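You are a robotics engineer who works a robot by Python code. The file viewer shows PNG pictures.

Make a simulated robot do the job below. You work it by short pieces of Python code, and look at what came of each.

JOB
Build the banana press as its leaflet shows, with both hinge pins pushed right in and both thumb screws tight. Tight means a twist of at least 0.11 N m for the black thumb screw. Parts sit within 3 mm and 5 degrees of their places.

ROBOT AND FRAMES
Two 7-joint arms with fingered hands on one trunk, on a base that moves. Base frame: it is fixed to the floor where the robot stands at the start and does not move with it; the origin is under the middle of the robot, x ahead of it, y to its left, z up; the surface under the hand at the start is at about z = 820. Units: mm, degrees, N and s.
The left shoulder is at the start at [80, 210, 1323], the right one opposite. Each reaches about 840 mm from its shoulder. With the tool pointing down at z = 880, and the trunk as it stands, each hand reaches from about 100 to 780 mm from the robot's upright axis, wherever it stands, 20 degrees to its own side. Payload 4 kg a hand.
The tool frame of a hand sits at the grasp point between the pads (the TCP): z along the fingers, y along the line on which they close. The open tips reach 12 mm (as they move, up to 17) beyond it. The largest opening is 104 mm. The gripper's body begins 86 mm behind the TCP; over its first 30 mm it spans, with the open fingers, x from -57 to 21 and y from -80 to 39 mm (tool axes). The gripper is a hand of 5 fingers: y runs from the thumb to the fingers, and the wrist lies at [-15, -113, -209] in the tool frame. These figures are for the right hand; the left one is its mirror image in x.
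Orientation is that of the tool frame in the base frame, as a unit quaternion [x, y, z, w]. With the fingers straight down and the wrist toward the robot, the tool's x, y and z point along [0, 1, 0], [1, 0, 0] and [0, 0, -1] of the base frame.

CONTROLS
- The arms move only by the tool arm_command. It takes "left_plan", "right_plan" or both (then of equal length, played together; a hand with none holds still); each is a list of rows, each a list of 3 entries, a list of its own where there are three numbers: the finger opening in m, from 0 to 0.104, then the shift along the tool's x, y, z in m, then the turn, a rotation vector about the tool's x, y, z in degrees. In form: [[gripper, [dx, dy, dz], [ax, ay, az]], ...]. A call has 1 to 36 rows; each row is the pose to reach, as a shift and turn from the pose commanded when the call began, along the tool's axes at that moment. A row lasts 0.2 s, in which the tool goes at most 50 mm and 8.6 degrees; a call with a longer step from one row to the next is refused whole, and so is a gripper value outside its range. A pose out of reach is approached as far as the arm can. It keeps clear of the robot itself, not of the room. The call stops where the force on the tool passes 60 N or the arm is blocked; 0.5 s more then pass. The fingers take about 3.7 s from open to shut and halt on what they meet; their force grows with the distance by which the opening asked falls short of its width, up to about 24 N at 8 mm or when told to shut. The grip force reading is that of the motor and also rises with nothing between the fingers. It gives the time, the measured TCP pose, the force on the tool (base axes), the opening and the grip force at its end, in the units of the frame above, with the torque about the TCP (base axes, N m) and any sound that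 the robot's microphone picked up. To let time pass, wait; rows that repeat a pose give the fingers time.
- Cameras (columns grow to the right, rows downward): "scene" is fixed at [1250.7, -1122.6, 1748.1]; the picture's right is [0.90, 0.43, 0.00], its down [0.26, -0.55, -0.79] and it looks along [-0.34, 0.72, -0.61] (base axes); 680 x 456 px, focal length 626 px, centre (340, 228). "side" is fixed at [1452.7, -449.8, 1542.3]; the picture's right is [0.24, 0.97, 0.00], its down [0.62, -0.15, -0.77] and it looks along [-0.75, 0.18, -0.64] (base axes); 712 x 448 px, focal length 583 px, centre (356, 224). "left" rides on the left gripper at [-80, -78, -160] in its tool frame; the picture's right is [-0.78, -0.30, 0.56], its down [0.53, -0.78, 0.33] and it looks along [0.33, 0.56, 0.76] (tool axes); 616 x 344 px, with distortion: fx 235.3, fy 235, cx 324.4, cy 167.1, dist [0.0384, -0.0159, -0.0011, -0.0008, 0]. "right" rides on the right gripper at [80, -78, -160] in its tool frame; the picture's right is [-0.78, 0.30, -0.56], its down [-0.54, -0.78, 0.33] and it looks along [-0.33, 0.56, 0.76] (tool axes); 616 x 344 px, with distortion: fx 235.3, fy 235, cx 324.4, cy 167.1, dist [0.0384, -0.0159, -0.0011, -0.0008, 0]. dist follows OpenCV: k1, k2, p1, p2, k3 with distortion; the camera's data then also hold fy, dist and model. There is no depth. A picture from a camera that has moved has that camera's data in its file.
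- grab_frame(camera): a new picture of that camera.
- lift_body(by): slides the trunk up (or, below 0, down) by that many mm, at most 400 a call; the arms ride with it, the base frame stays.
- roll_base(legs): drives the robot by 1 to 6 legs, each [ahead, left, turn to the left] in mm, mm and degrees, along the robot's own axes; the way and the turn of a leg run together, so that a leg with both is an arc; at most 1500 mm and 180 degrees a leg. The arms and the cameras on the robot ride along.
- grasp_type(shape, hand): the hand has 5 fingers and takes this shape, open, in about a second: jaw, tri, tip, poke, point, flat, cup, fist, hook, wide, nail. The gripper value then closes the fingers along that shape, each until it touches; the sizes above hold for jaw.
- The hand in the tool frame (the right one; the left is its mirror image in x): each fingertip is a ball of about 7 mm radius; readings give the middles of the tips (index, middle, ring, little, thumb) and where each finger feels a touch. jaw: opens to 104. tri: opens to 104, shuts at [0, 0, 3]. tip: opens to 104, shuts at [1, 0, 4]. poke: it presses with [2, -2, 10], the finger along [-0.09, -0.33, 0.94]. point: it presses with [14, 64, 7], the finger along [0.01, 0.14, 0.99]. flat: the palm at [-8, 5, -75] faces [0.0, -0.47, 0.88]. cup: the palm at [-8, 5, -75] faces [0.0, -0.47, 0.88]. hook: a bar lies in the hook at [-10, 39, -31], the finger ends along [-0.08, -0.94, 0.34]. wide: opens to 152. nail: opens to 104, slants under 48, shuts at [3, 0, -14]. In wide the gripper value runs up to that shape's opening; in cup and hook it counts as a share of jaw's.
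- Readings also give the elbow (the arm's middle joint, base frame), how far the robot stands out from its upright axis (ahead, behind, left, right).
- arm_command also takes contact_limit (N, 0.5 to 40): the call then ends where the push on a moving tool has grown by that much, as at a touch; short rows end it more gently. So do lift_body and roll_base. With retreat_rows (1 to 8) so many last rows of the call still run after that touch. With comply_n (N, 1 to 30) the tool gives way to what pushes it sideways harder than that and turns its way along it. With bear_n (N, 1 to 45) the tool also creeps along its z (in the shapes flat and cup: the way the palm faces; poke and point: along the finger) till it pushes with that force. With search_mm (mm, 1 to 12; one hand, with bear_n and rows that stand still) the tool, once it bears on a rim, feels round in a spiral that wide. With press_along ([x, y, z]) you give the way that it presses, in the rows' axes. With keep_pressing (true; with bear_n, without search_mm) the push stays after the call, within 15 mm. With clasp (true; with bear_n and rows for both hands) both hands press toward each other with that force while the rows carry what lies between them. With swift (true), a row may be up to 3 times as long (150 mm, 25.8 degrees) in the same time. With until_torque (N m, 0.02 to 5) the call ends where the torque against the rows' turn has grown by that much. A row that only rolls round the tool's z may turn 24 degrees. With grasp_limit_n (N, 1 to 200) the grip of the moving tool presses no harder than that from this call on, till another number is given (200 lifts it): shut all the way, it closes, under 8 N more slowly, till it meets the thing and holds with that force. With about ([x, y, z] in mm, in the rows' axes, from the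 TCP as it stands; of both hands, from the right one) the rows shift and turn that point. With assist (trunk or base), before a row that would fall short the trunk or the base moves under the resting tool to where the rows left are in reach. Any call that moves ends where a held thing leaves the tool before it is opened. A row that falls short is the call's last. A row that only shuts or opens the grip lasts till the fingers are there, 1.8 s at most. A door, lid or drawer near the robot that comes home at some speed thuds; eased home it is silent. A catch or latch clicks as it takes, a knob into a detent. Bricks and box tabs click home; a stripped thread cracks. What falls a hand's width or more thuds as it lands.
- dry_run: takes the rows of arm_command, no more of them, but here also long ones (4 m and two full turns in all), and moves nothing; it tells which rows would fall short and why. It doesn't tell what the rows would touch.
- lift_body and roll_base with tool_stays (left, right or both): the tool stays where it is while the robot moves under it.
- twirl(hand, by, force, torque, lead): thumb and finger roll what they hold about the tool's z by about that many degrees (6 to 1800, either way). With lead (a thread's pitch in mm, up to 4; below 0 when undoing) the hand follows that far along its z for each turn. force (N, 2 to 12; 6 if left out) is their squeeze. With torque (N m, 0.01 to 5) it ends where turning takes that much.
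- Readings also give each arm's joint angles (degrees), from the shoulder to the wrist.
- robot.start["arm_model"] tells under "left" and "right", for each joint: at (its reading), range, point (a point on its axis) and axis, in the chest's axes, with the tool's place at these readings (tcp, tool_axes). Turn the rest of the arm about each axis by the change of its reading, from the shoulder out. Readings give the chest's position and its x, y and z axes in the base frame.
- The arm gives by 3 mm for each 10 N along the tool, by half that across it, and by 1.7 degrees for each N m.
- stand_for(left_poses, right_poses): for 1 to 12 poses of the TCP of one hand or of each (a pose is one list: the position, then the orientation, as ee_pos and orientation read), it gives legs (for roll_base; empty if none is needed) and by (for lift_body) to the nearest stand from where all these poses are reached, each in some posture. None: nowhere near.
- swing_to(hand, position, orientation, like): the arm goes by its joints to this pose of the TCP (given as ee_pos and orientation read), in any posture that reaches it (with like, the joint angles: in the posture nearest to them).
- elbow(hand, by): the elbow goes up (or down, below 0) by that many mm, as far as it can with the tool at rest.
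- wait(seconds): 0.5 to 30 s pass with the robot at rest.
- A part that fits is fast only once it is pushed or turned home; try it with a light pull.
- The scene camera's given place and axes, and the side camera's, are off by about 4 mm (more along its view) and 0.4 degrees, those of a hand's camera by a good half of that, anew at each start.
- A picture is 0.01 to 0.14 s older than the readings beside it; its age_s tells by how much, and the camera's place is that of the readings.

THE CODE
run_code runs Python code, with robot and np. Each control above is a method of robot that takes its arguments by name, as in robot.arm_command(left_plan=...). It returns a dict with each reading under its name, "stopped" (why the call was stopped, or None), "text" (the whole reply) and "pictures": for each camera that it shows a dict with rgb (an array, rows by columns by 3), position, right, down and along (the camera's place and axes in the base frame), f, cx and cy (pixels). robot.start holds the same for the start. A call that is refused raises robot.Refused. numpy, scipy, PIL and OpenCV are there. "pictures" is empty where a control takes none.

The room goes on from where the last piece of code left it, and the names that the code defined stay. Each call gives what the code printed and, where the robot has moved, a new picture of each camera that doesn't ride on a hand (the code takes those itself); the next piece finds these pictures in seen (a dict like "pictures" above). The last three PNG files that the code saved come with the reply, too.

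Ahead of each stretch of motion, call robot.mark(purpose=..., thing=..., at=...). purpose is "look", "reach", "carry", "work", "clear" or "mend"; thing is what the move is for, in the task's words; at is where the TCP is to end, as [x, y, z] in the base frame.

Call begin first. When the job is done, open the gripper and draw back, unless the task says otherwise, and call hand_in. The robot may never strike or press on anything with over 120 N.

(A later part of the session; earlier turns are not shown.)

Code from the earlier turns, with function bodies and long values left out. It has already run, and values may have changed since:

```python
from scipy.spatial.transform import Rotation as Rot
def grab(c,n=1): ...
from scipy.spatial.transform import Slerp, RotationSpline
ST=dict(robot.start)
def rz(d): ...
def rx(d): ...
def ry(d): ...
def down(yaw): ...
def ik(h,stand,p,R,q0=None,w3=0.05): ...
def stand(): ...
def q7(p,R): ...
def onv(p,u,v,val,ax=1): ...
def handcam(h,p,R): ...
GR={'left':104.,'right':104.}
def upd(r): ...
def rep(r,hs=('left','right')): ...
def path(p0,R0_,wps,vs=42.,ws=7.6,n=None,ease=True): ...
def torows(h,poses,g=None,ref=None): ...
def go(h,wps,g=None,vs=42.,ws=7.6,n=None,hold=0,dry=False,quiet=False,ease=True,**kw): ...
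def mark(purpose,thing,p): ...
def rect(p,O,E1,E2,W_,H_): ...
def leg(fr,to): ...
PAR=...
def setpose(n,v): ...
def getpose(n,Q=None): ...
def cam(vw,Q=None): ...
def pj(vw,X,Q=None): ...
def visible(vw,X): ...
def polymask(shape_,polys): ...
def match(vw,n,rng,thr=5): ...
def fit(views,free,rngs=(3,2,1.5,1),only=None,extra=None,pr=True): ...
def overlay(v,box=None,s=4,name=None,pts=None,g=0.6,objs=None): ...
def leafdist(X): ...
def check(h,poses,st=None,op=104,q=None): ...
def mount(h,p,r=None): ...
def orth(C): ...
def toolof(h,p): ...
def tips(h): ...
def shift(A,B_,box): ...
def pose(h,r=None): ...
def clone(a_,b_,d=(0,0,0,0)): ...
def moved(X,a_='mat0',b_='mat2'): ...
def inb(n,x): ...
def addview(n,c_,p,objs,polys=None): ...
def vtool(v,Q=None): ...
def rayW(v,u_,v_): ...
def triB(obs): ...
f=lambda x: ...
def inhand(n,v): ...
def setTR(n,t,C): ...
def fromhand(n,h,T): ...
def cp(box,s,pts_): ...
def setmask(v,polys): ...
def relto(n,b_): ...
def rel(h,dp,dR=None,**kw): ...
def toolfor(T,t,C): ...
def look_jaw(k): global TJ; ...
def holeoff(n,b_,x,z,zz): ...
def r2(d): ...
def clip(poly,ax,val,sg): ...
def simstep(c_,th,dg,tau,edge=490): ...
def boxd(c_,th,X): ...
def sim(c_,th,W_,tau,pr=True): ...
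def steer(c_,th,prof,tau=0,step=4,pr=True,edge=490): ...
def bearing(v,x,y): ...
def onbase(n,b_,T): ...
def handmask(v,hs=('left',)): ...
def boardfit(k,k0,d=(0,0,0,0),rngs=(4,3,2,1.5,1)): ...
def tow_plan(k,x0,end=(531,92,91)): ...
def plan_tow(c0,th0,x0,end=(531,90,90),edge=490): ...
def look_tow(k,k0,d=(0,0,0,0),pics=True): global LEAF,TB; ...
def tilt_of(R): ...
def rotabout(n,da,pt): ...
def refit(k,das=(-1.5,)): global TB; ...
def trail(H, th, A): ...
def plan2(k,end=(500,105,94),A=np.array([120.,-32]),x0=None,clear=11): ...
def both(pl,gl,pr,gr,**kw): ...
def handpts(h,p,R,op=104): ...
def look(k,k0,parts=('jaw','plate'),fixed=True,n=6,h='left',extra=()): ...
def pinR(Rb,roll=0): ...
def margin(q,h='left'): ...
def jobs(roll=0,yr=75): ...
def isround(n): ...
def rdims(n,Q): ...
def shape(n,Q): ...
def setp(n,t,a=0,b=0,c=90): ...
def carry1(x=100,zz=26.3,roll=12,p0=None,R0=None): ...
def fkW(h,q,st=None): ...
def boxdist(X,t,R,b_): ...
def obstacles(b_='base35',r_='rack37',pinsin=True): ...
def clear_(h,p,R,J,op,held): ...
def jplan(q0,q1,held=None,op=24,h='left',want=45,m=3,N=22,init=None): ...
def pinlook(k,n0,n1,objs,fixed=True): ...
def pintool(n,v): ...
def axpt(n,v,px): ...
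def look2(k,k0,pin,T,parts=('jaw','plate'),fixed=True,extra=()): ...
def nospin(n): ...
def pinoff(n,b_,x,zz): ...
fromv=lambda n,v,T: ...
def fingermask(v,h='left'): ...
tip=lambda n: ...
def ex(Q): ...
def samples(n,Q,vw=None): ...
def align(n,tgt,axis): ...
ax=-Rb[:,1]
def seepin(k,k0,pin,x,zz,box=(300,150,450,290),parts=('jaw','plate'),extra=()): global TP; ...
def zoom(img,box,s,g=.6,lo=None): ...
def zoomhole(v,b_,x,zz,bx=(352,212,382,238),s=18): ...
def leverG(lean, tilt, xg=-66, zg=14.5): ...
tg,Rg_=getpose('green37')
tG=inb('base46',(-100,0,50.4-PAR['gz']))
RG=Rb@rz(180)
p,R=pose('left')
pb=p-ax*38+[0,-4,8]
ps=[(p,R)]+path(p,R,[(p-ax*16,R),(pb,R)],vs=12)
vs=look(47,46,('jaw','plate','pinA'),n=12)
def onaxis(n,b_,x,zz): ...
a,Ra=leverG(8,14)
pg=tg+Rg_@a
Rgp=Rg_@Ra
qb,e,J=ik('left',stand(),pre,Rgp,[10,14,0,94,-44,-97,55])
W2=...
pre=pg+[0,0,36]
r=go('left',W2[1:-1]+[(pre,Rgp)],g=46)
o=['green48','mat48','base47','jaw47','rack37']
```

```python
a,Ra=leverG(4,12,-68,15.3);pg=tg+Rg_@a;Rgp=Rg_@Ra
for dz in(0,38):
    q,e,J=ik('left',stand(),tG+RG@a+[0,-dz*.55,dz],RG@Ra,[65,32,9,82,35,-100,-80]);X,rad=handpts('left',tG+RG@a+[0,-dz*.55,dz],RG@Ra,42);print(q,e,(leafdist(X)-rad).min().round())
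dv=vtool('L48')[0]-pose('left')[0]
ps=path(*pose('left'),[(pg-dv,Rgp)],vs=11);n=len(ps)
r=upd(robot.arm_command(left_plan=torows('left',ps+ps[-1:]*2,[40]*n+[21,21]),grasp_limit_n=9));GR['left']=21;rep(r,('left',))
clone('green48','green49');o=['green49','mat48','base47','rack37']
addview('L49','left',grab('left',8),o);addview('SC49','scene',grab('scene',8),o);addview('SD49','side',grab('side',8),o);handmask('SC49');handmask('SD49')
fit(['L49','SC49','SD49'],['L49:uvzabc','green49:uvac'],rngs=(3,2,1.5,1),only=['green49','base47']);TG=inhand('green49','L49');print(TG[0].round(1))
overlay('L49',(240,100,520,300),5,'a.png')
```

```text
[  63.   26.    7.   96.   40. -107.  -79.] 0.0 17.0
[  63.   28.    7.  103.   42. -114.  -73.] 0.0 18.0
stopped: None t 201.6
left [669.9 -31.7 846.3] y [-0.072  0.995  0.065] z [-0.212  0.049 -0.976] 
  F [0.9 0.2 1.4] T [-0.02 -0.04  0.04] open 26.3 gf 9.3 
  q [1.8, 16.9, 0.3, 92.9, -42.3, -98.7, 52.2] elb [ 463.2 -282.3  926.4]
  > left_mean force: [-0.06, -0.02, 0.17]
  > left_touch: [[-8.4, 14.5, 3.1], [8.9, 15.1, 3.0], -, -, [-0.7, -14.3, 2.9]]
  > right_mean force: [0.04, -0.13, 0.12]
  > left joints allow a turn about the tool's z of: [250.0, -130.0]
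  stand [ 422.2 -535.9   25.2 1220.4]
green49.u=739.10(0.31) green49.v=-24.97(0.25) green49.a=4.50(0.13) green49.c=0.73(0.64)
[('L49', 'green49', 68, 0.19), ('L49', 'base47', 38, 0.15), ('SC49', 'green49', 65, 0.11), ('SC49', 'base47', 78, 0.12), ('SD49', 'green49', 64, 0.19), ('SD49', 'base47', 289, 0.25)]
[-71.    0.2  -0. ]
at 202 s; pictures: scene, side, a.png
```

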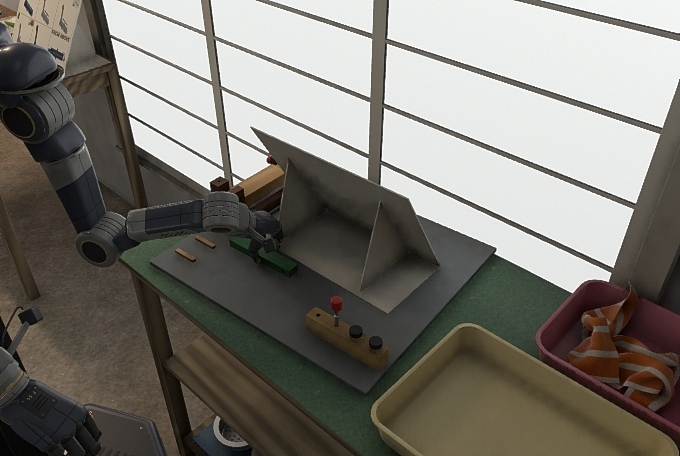

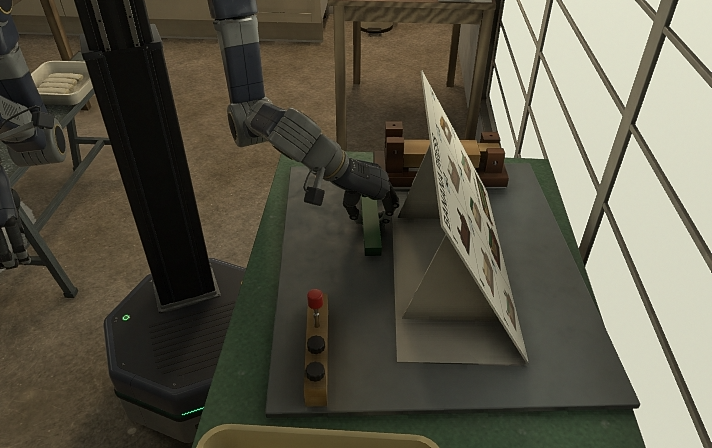

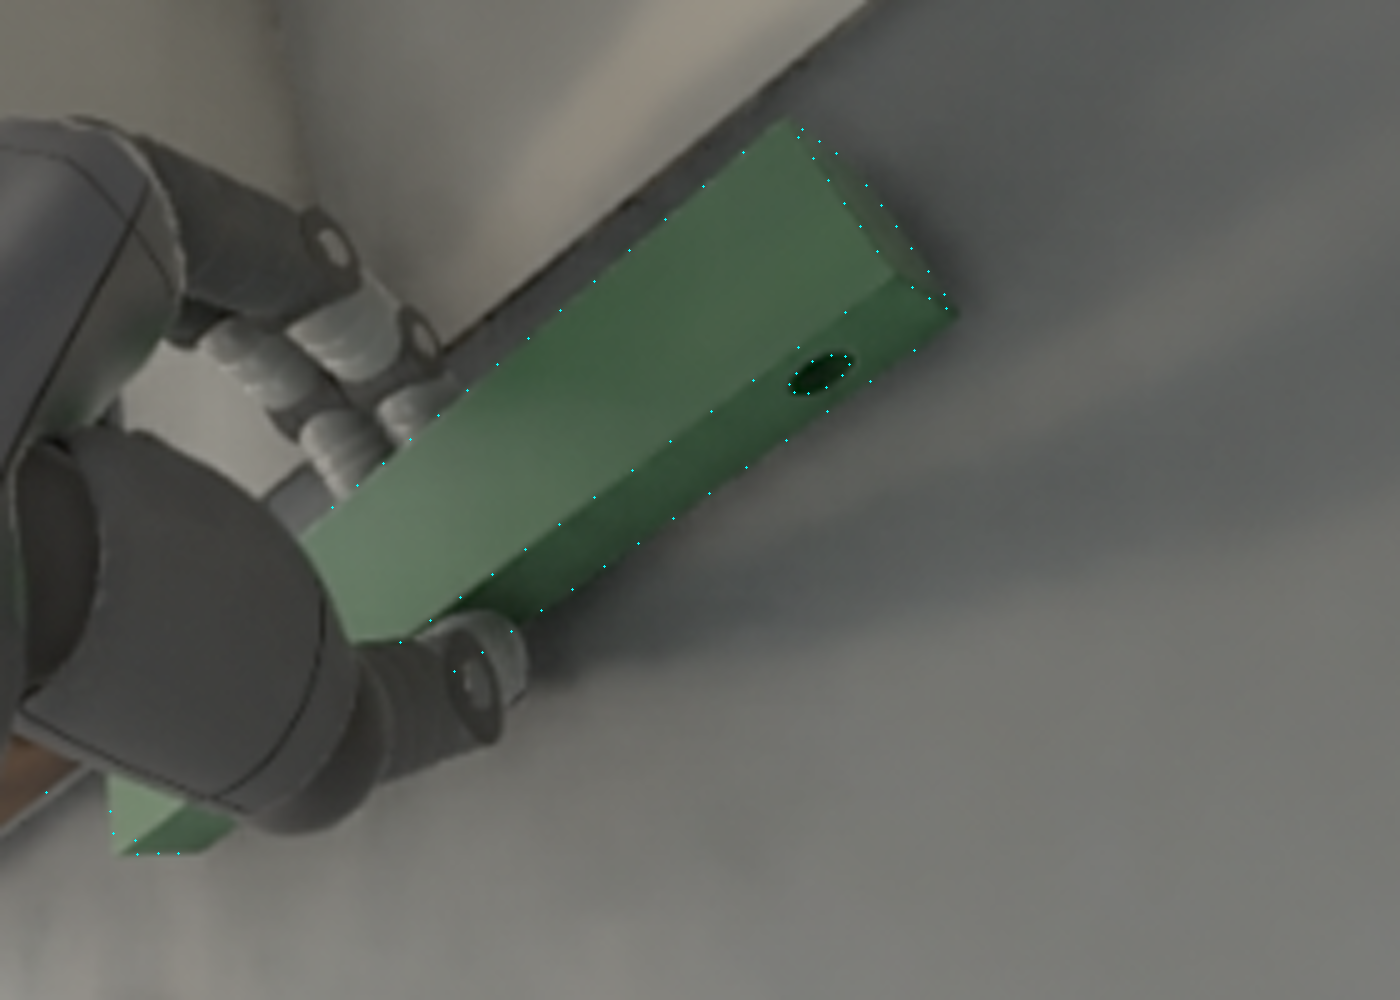

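```python
p,R=pose('left');tb,Rb=getpose('base47');RG=Rb@rz(180)
ph,Rh=toolfor(TG,inb('base47',(-120,0,80)),RG);print(ph)
sl=Slerp([0,1],Rot.from_matrix([R,Rh]));f=lambda s:sl(s).as_matrix()
wl=[(p+[0,-2,40],R),(np.array([650,-42,945.]),f(.06)),(np.array([580,-36,968.]),f(.36)),(np.array([522,8,966.]),f(.76)),(ph,Rh)]
pl=path(p,R,wl,vs=30,ws=6.5);q=ST['left_joint angles']
LV=np.array([[x,y,z] for x in np.linspace(-165,17,14) for y in(-15,15) for z in(0,20)])@TG[1].T+TG[0]
for p_,R_ in pl:
    q,e,J=ik('left',stand(),p_,R_,q);X,rad=handpts('left',p_,R_,30);Lw=LV@R_.T+p_
    print(p_.round(),q,e,'leaf',(leafdist(X)-rad).min().round(),leafdist(Lw).min().round(),'posts',boxdist(Lw,tb,Rb,(-117,-83,-36,46,0,72)).min().round(),boxdist(Lw,tb,Rb,(-139,129,-50,50,-30,0)).min().round())
go('left',wl,vs=30,ws=6.5,dry=True)
```

```text
[507.17656383  60.60915999 958.95708462]
[670. -32. 859.] [   2.   17.    0.   95.  -43. -101.   51.] 0.0 leaf 110.0 170.0 posts 33.0 12.0
[670. -33. 882.] [   2.   19.   -0.   97.  -43. -104.   48.] 0.0 leaf 100.0 160.0 posts 34.0 13.0
[666. -37. 910.] [   2.   21.   -1.  102.  -44. -107.   43.] 0.0 leaf 89.0 151.0 posts 31.0 33.0
[656. -41. 937.] [   3.   21.   -1.  107.  -44. -110.   36.] 0.0 leaf 79.0 141.0 posts 25.0 58.0
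[642. -42. 951.] [   5.   20.   -1.  113.  -42. -110.   29.] 0.0 leaf 72.0 128.0 posts 14.0 72.0
[626. -41. 958.] [   7.   17.   -0.  119.  -38. -108.   21.] 0.0 leaf 65.0 117.0 posts 8.0 80.0
[608. -40. 964.] [  10.   15.    2.  124.  -32. -106.   13.] 0.0 leaf 59.0 109.0 posts 13.0 85.0
[591. -38. 967.] [  14.   12.    4.  129.  -26. -103.    5.] 0.0 leaf 54.0 103.0 posts 16.0 88.0
[577. -35. 968.] [  18.   10.    6.  132.  -18. -101.   -3.] 0.0 leaf 50.0 98.0 posts 17.0 89.0
[565. -32. 968.] [  23.    8.    8.  133.   -9. -100.  -12.] 0.0 leaf 46.0 93.0 posts 17.0 89.0
[554. -26. 968.] [  29.    8.   10.  133.    1. -100.  -21.] 0.0 leaf 41.0 88.0 posts 17.0 89.0
[544. -18. 967.] [  35.    9.   12.  132.   10. -101.  -30.] 0.0 leaf 36.0 82.0 posts 16.0 88.0
[534.  -9. 967.] [  41.   11.   13.  130.   18. -103.  -39.] 0.0 leaf 32.0 75.0 posts 16.0 88.0
[526.   1. 966.] [  46.   14.   13.  126.   24. -106.  -47.] 0.0 leaf 28.0 68.0 posts 15.0 87.0
[520.  11. 966.] [  51.   17.   13.  122.   29. -108.  -53.] 0.0 leaf 24.0 61.0 posts 15.0 87.0
[515.  24. 964.] [  55.   20.   12.  117.   34. -111.  -60.] 0.0 leaf 20.0 54.0 posts 13.0 85.0
[511.  39. 962.] [  58.   24.   11.  111.   37. -113.  -66.] 0.0 leaf 17.0 47.0 posts 11.0 83.0
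[508.  53. 960.] [  60.   27.   10.  106.   39. -114.  -71.] 0.0 leaf 16.0 41.0 posts 9.0 81.0
[507.  61. 959.] [  62.   29.    9.  102.   40. -115.  -73.] 0.0 leaf 17.0 39.0 posts 8.0 80.0
19 rows every row is in reach
left fingertips at the last pose, as now bent (base frame): [[521.0, -97.0, 955.0], [526.0, -82.0, 959.0], [498.0, -73.0, 1028.0], [499.0, -62.0, 1036.0], [484.0, -80.0, 955.0]]
at 202 s; pictures: scene, side
```

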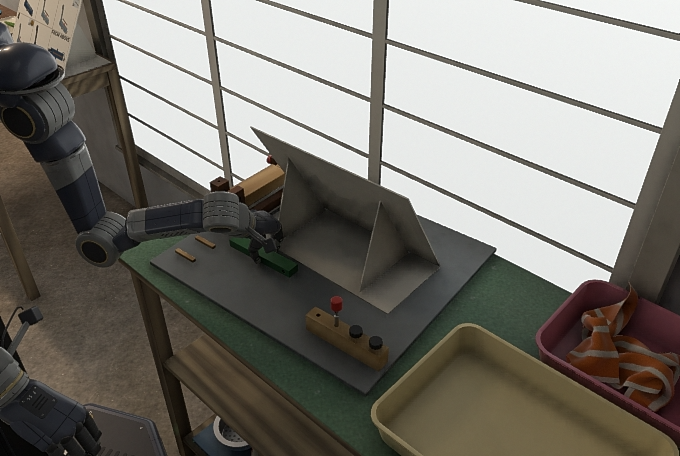

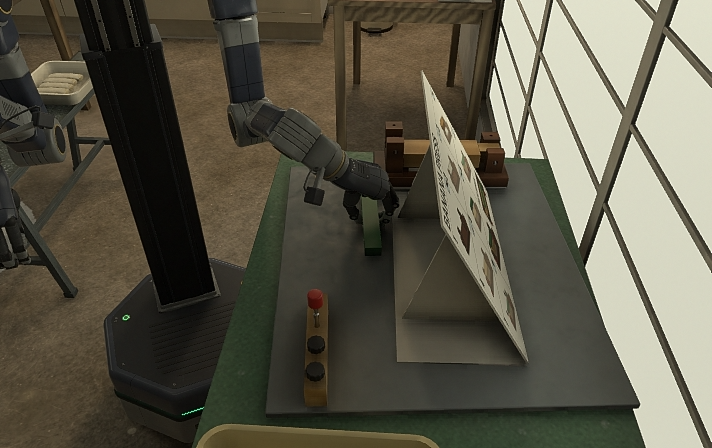

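```python
mark('carry','green lever',toolfor(TG,inb('base47',(-100,0,40)),RG)[0])
r=go('left',[(p+[0,-2,45],R),(np.array([660,-42,960.]),f(.05))],vs=28)
def seegreen(k,k0,extra=()):
    global TG
    fromhand(f'green{k}','left',TG);vs=look(k,k0,('jaw','plate','pinA'),extra=[f'green{k}']+list(extra),n=8)
    fit(vs,[f'L{k}:uvzabc'],rngs=(3,2),only=[f'base{k}']+list(extra),pr=False);fromv(f'green{k}',f'L{k}',TG)
    fit(vs,[f'L{k}:uvzabc',f'green{k}:uvzabc',f'base{k}:uva'],rngs=(3,2,1.5,1),only=[f'green{k}',f'base{k}']+list(extra));TG=inhand(f'green{k}',f'L{k}')
    print(TG[0].round(1),'hole',holeoff(f'green{k}',f'base{k}',-100,'zt','gz'),relto(f'green{k}',f'base{k}')[1]);return vs
vs=seegreen(50,47,['mat48'])
overlay('L50',(200,60,560,330),4,'a.png');overlay('SC50',(170,110,350,260),7,'b.png')
```

```text
stopped: None t 203.2
left [660.  -43.9 958.9] y [0.005 0.998 0.067] z [-0.206  0.066 -0.976] 
  F [ 0.4 -0.5 -1.5] T [-0.    0.01  0.04] open 26.3 gf 8.7 
  q [2.2, 25.6, -1.1, 107.3, -45.1, -113.3, 33.7] elb [ 500.  -262.8  943.6]
  > left_touch: [[-8.7, 14.7, 3.9], [8.6, 15.4, 3.5], -, -, [-0.5, -14.3, 3.1]]
  > left joints allow a turn about the tool's z of: [80.0, -150.0]
  stand [ 422.2 -535.9   25.2 1220.3]
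green50.u=728.57(0.54) green50.v=-42.63(0.29) green50.z=942.72(0.44) green50.a=0.10(0.15) green50.b=0.55(0.28) green50.c=0.70(0.70) base50.u=505.24(0.27) base50.v=110.92(0.14) base50.a=92.48(0.14)
[('L50', 'base50', 9, 0.13), ('L50', 'green50', 70, 0.23), ('SC50', 'base50', 86, 0.25), ('SC50', 'green50', 65, 0.12), ('SC50', 'mat48', 100, 0.37), ('SD50', 'base50', 214, 0.13), ('SD50', 'green50', 54, 0.33), ('SD50', 'mat48', 148, 0.12)]
[-71.3   0.    0.9] hole [ -63.28 -216.4    38.42] [-92.38   0.45   0.76]
at 203 s; pictures: scene, side, a.png, b.png
```

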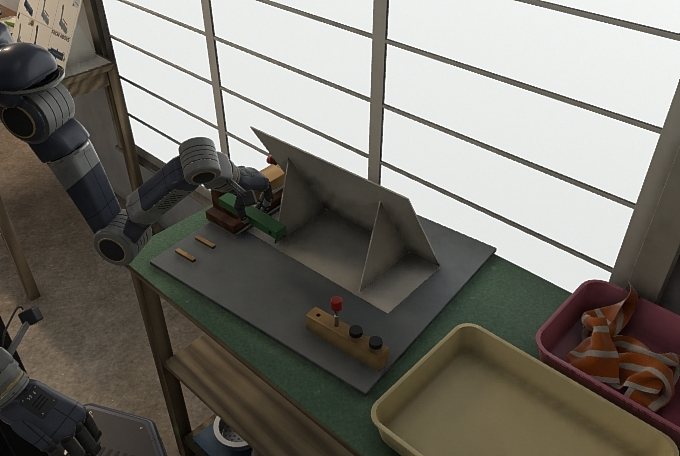

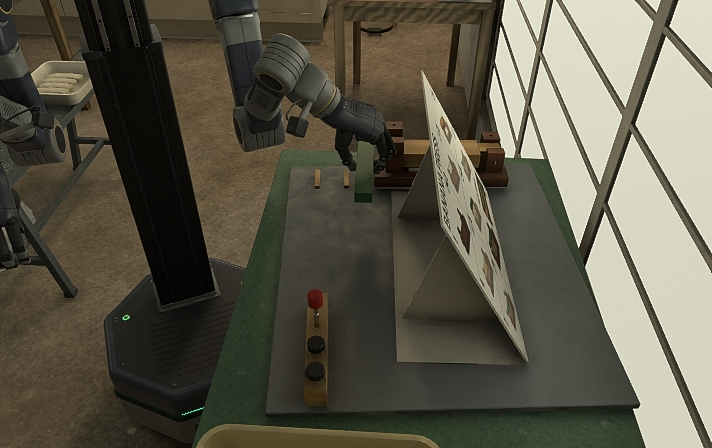

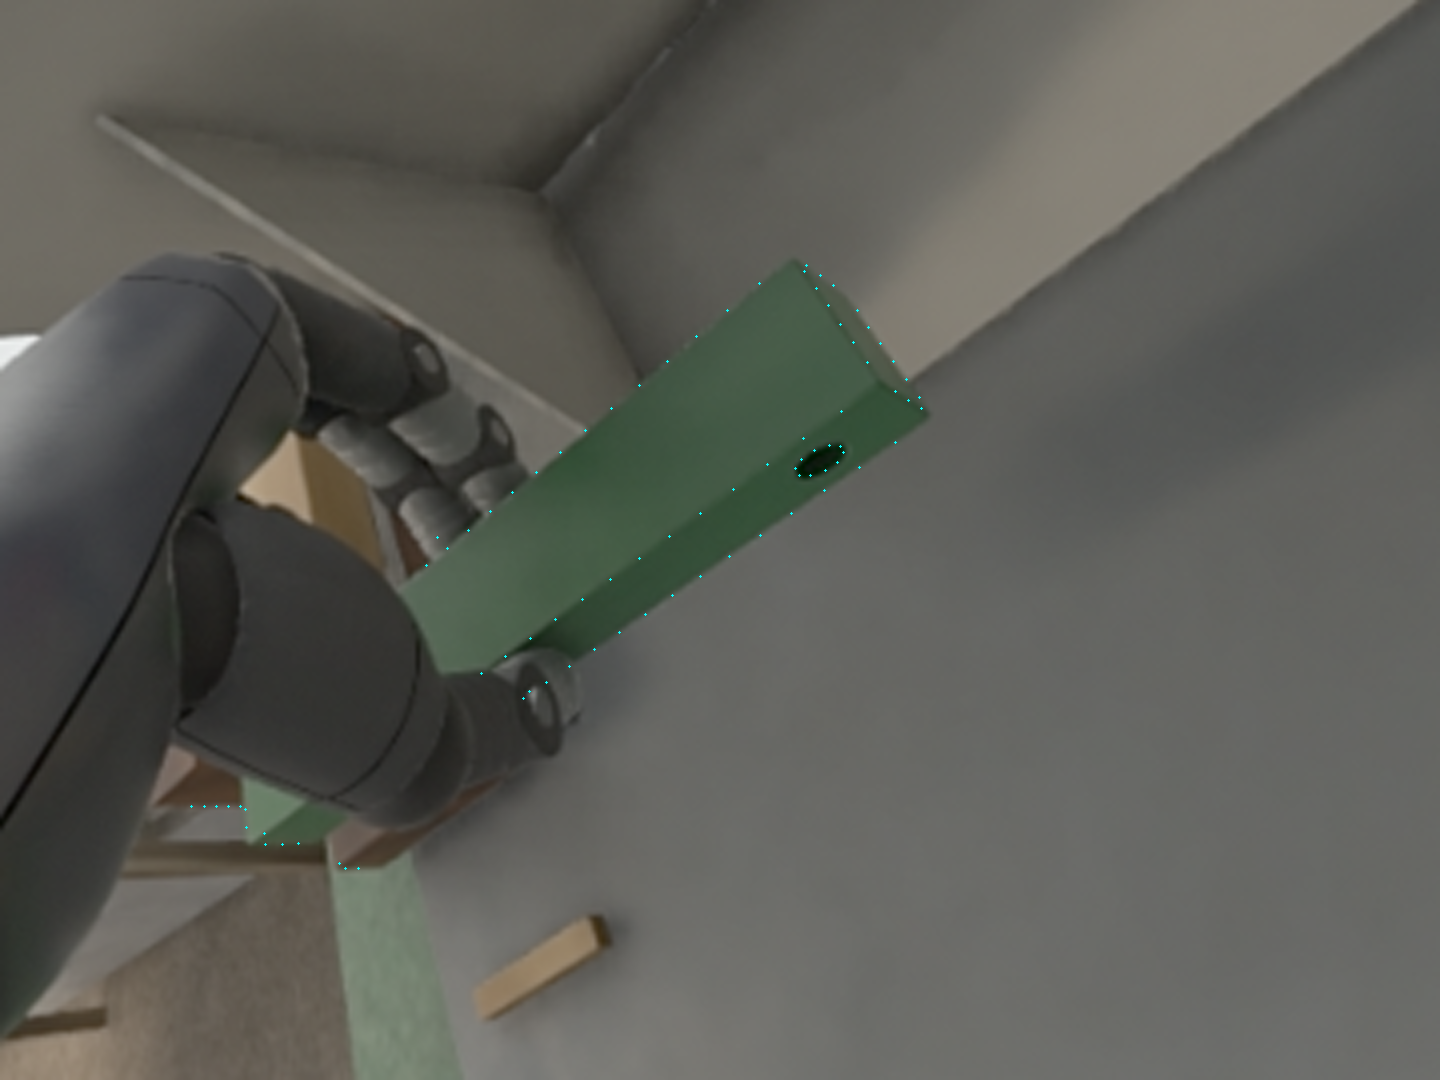

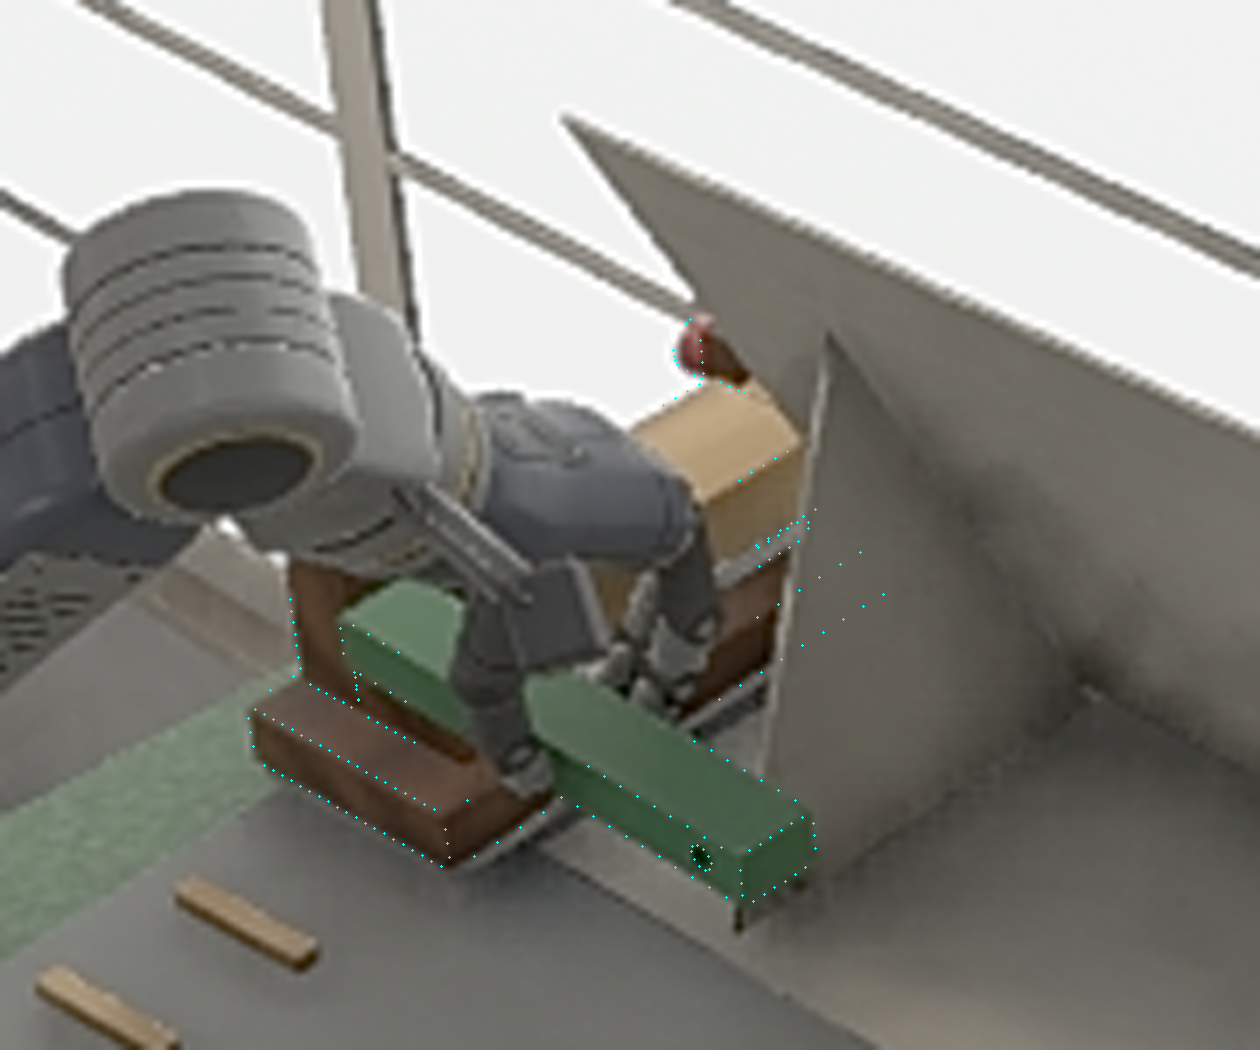

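```python
ph,Rh=toolfor(TG,inb('base47',(-122,0,78.5)),RG);p,R=pose('left')
sl=Slerp([0,1],Rot.from_matrix([R,Rh]));f=lambda s:sl(s).as_matrix()
wl=[(np.array([630,-42,967.]),f(.1)),(np.array([578,-35,969.]),f(.33)),(np.array([521,7,966.]),f(.75)),(ph,Rh)]
go('left',wl,vs=30,ws=6.5,dry=True)
r=go('left',wl,vs=30,ws=6.5,hold=1)
vs=seegreen(51,50)
overlay('L51',(200,60,560,344),4,'a.png');overlay('SC51',(170,110,350,260),7,'b.png');overlay('SD51',(350,60,520,200),7,'c.png')
```

```text
15 rows every row is in reach
left fingertips at the last pose, as now bent (base frame): [[522.0, -97.0, 955.0], [527.0, -81.0, 959.0], [499.0, -71.0, 1027.0], [500.0, -61.0, 1036.0], [485.0, -80.0, 955.0]]
stopped: None t 207.5
left [507.6  61.2 958.9] y [0.998 0.032 0.051] z [ 0.044  0.196 -0.98 ] 
  F [ 0.3 -0.   0.1] T [-0.04 -0.   -0.04] open 26.0 gf 8.9 
  q [60.1, 30.2, 9.7, 101.3, 40.0, -115.3, -73.1] elb [ 415.4 -181.8  949. ]
  > left_touch: [[-7.9, 14.4, 4.2], [8.1, 16.0, 5.0], -, -, [0.1, -14.0, 2.4]]
  > left joints allow a turn about the tool's z of: [150.0, -290.0]
  stand [ 422.2 -535.9   25.2 1219.5]
green51.u=507.83(0.32) green51.v=-8.36(0.19) green51.z=944.80(0.25) green51.a=-89.34(0.17) green51.b=-0.79(0.17) green51.c=-0.71(0.70) base51.u=505.18(0.23) base51.v=110.99(0.11) base51.a=92.50(0.10)
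[('L51', 'base51', 68, 0.15), ('L51', 'green51', 67, 0.27), ('SC51', 'base51', 217, 0.24), ('SC51', 'green51', 67, 0.13), ('SD51', 'base51', 282, 0.22), ('SD51', 'green51', 72, 0.13)]
[-70.8  -1.7  -0.4] hole [-19.3    2.59  40.11] [178.17  -0.73  -0.6 ]
at 208 s; pictures: scene, side, a.png, b.png, c.png
```

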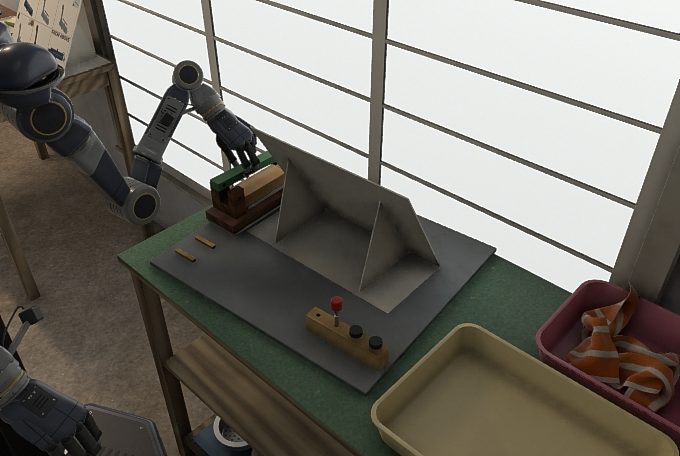

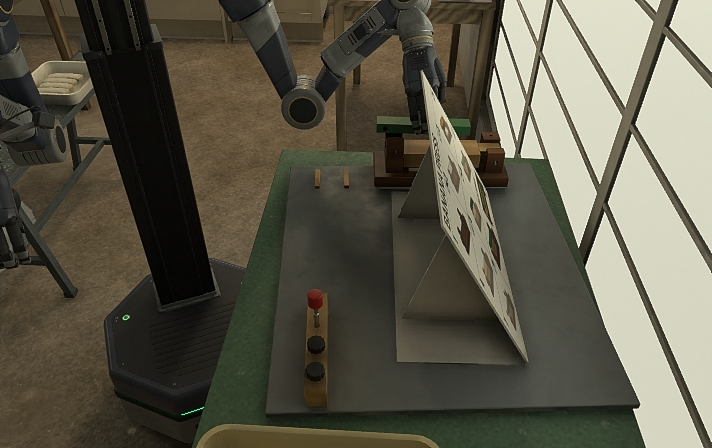

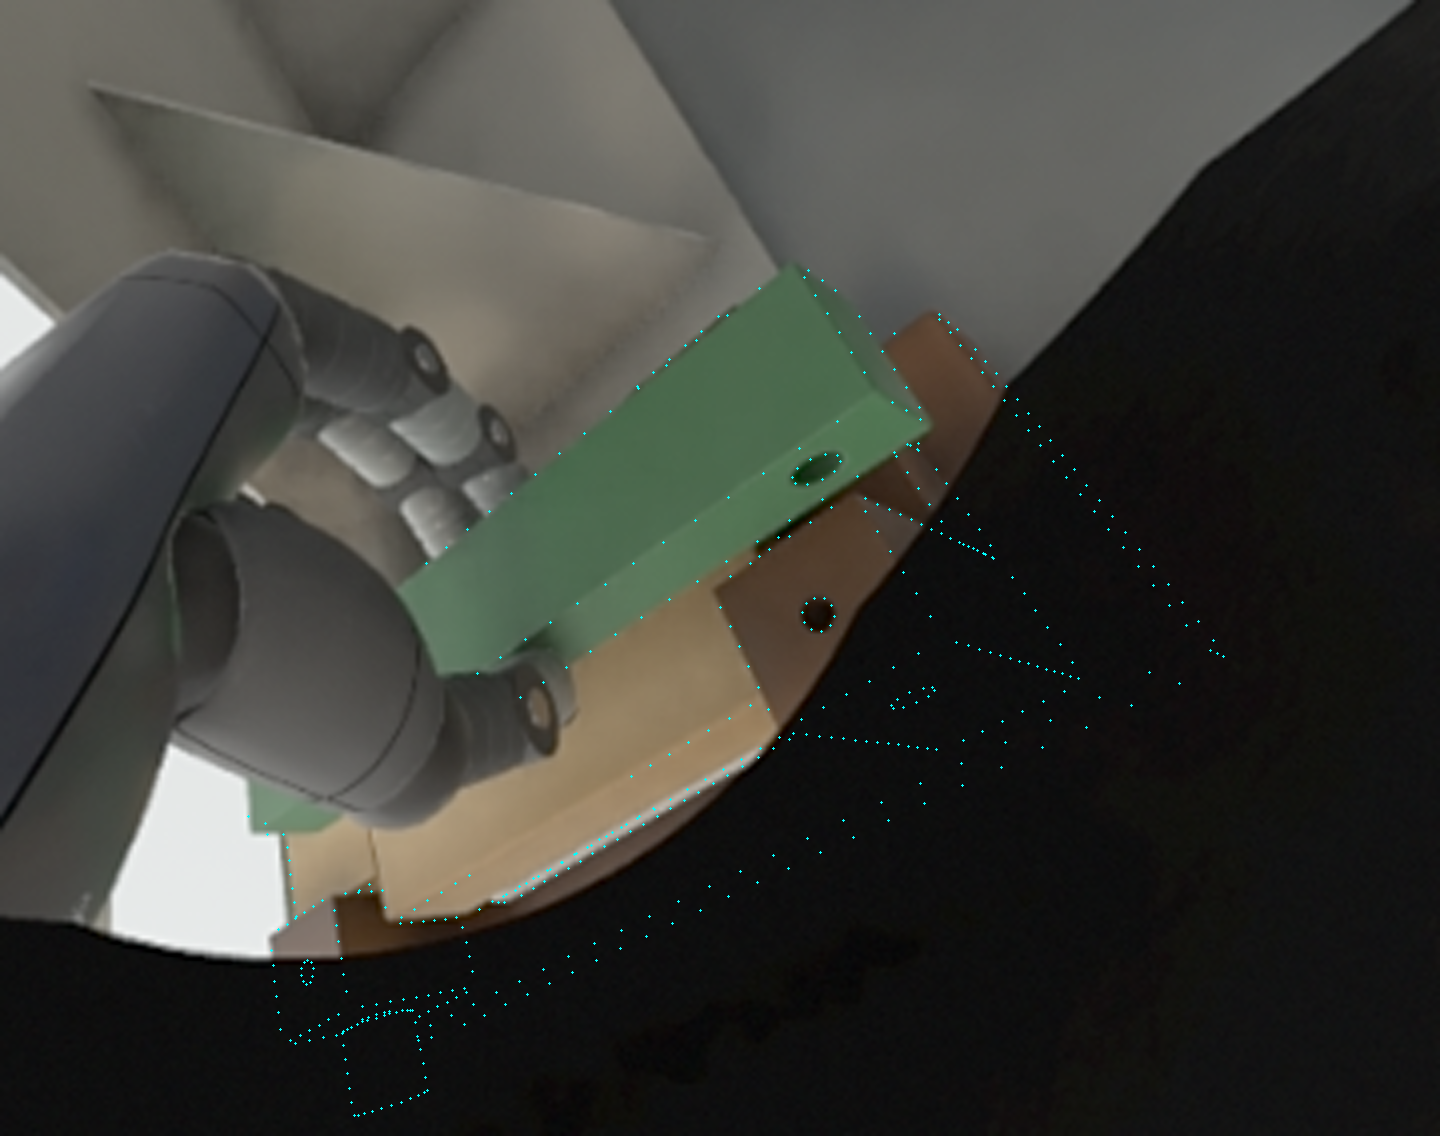

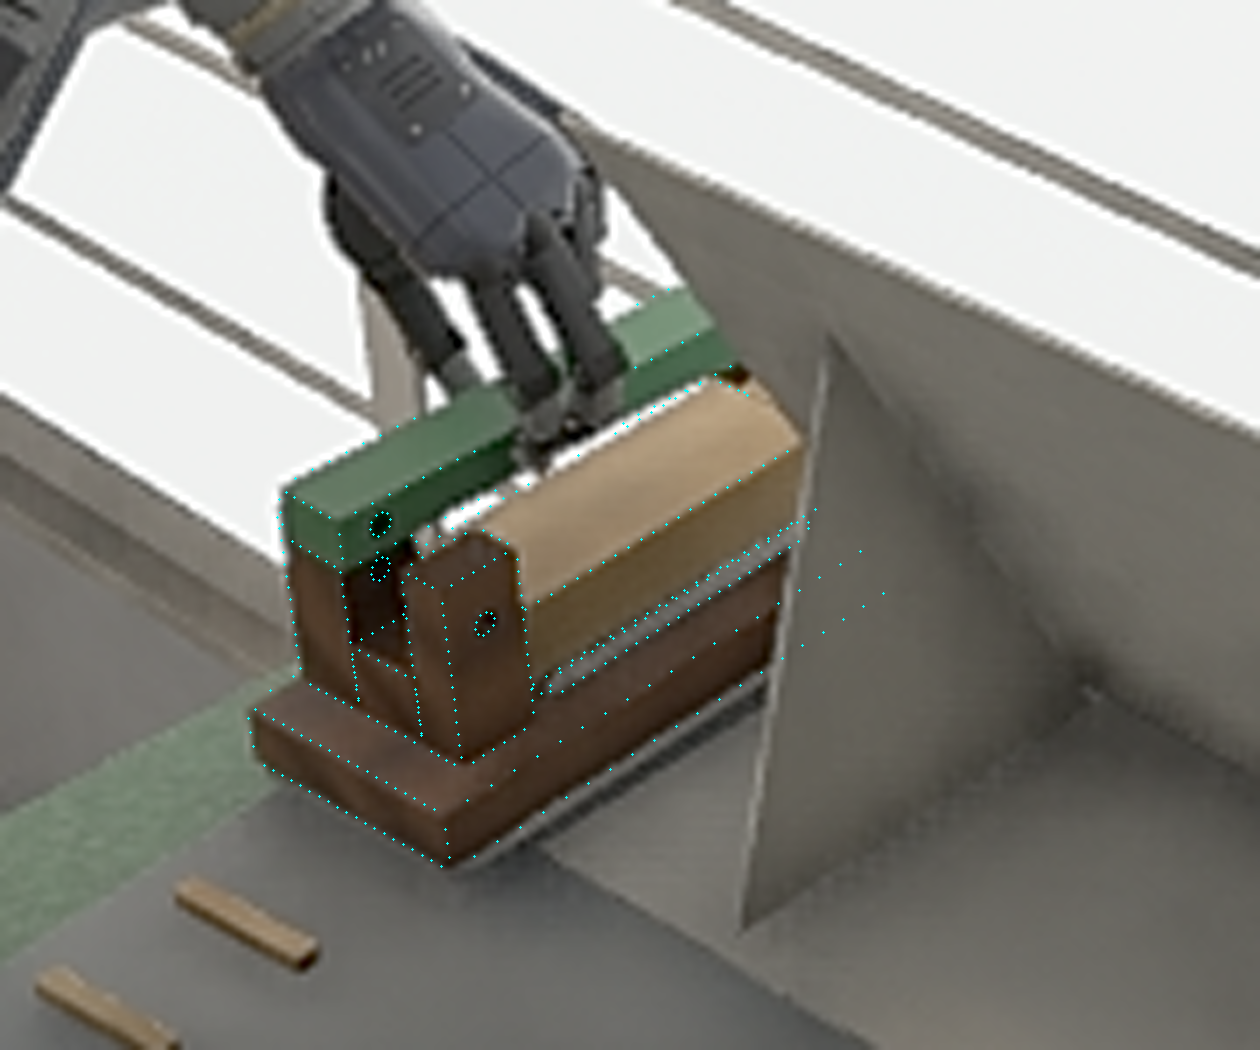

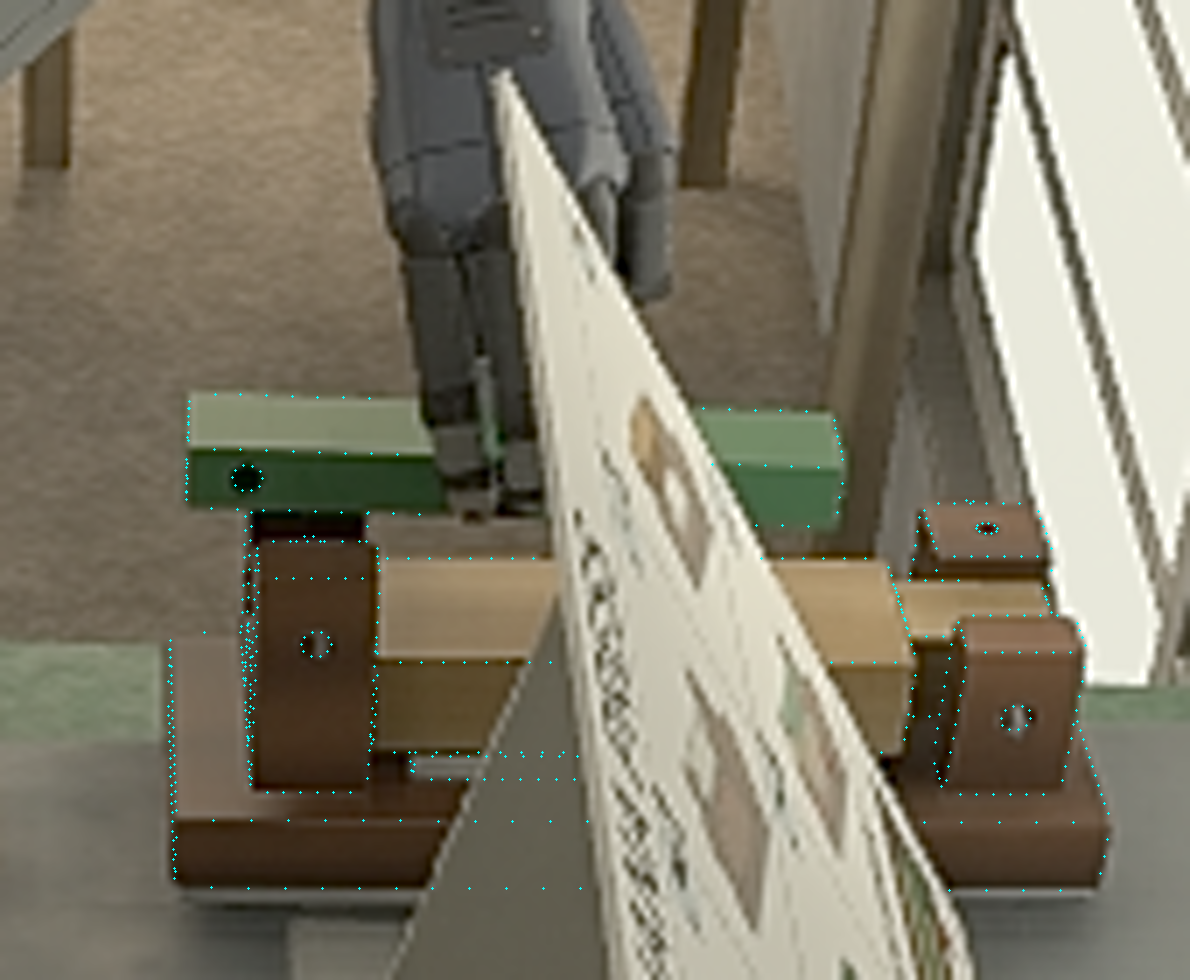

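```python
def camarm(p_,R_,st,q0):
    q,e,J=ik('left',st,p_,R_,q0,w3=0);c_=p_+R_@[-80,-78,-160];d=J[2]-J[1];s=np.clip((c_-J[1])@d/(d@d),0,1);return q,e,round(np.linalg.norm(c_-J[1]-s*d)),round((1-s)*np.linalg.norm(d))
pf,Rf=toolfor(TG,inb('base51',(-100,0,40)),RG)
for dz in(0,60,110):
    st=stand()[:3]+(stand()[3]+dz,);print(dz,camarm(*pose('left'),st,ST['left_joint angles']),camarm(pf,Rf,st,ST['left_joint angles']))
overlay('L51',None,2,'a.png',objs=[])
```

```text
0 (array([  62.,   30.,    7.,  102.,   41., -115.,  -73.]), 0.0, 33, 107) (array([  61.,   26.,   10.,   97.,   38., -107.,  -79.]), 0.0, 33, 107)
60 (array([  61.,   22.,   10.,   98.,   39., -107.,  -81.]), 0.0, 31, 108) (array([ 61.,  20.,  10.,  91.,  38., -98., -86.]), 0.0, 42, 104)
110 (array([ 60.,  17.,  10.,  93.,  38., -99., -87.]), 0.0, 40, 105) (array([ 61.,  17.,  10.,  86.,  38., -91., -91.]), 0.0, 54, 99)
at 208 s; pictures: a.png
```

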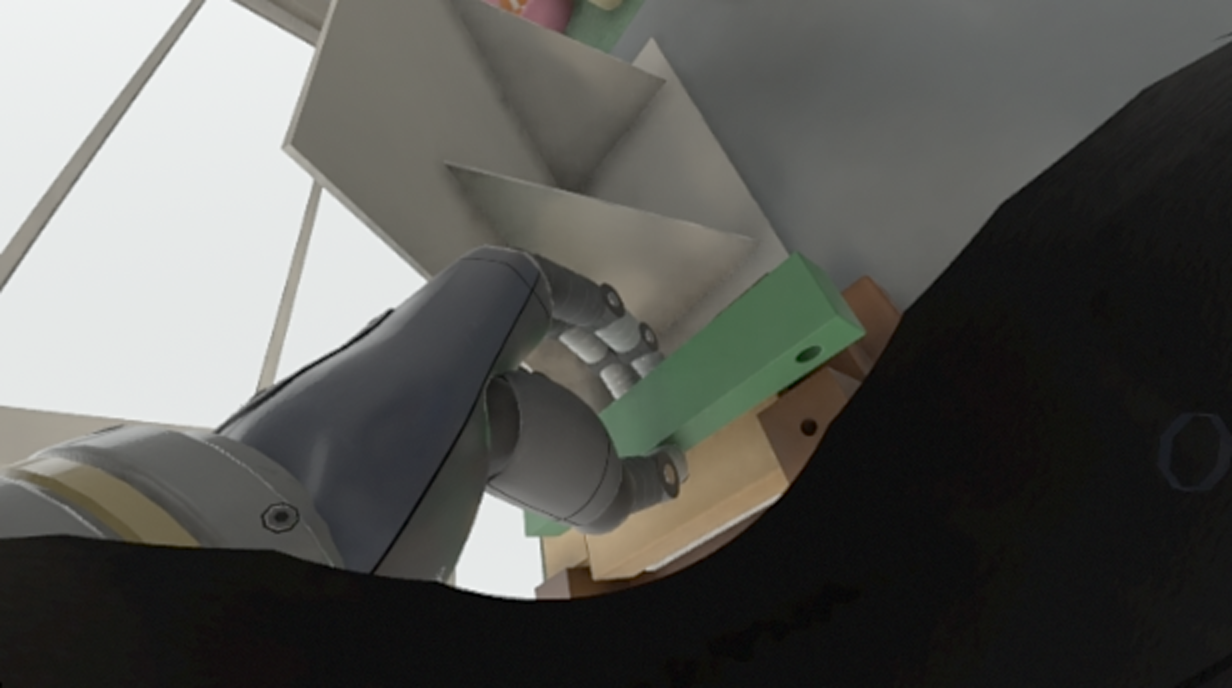

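```python
mark('carry','green lever',pf)
r=upd(robot.lift_body(by=115,tool_stays='left'));rep(r,('left',));print(camarm(*pose('left'),stand(),ST['left_joint angles']))
vs=seegreen(52,51)
overlay('L52',(200,60,560,344),4,'a.png')
```

```text
stopped: None t 209.8
left [507.1  60.6 958.7] y [0.998 0.031 0.05 ] z [ 0.043  0.195 -0.98 ] 
  F [-0.4 -0.3 -0.9] T [-0.    0.01 -0.03] open 25.8 gf 8.6 
  q [60.3, 17.1, 9.0, 92.6, 38.2, -98.0, -86.7] elb [ 409.2 -244.  1042.1]
  > left_touch: [[-7.6, 16.4, 4.9], [9.1, 15.3, 4.5], -, -, [0.8, -14.4, 2.7]]
  stand [ 422.2 -535.9   25.2 1334.8]
(array([ 61.,  17.,   9.,  93.,  38., -99., -87.]), 0.0, 41, 105)
green52.u=509.63(0.30) green52.v=-9.29(0.19) green52.z=944.97(0.24) green52.a=-87.85(0.15) green52.b=-1.60(0.17) green52.c=-0.97(0.67) base52.u=505.11(0.23) base52.v=111.03(0.11) base52.a=92.45(0.09)
[('L52', 'base52', 229, 0.15), ('L52', 'green52', 65, 0.22), ('SC52', 'base52', 217, 0.23), ('SC52', 'green52', 69, 0.13), ('SD52', 'base52', 280, 0.22), ('SD52', 'green52', 72, 0.14)]
[-70.8   0.1  -1.3] hole [-20.21   0.64  40.29] [179.69  -1.55  -0.86]
at 210 s; pictures: scene, side, a.png
```

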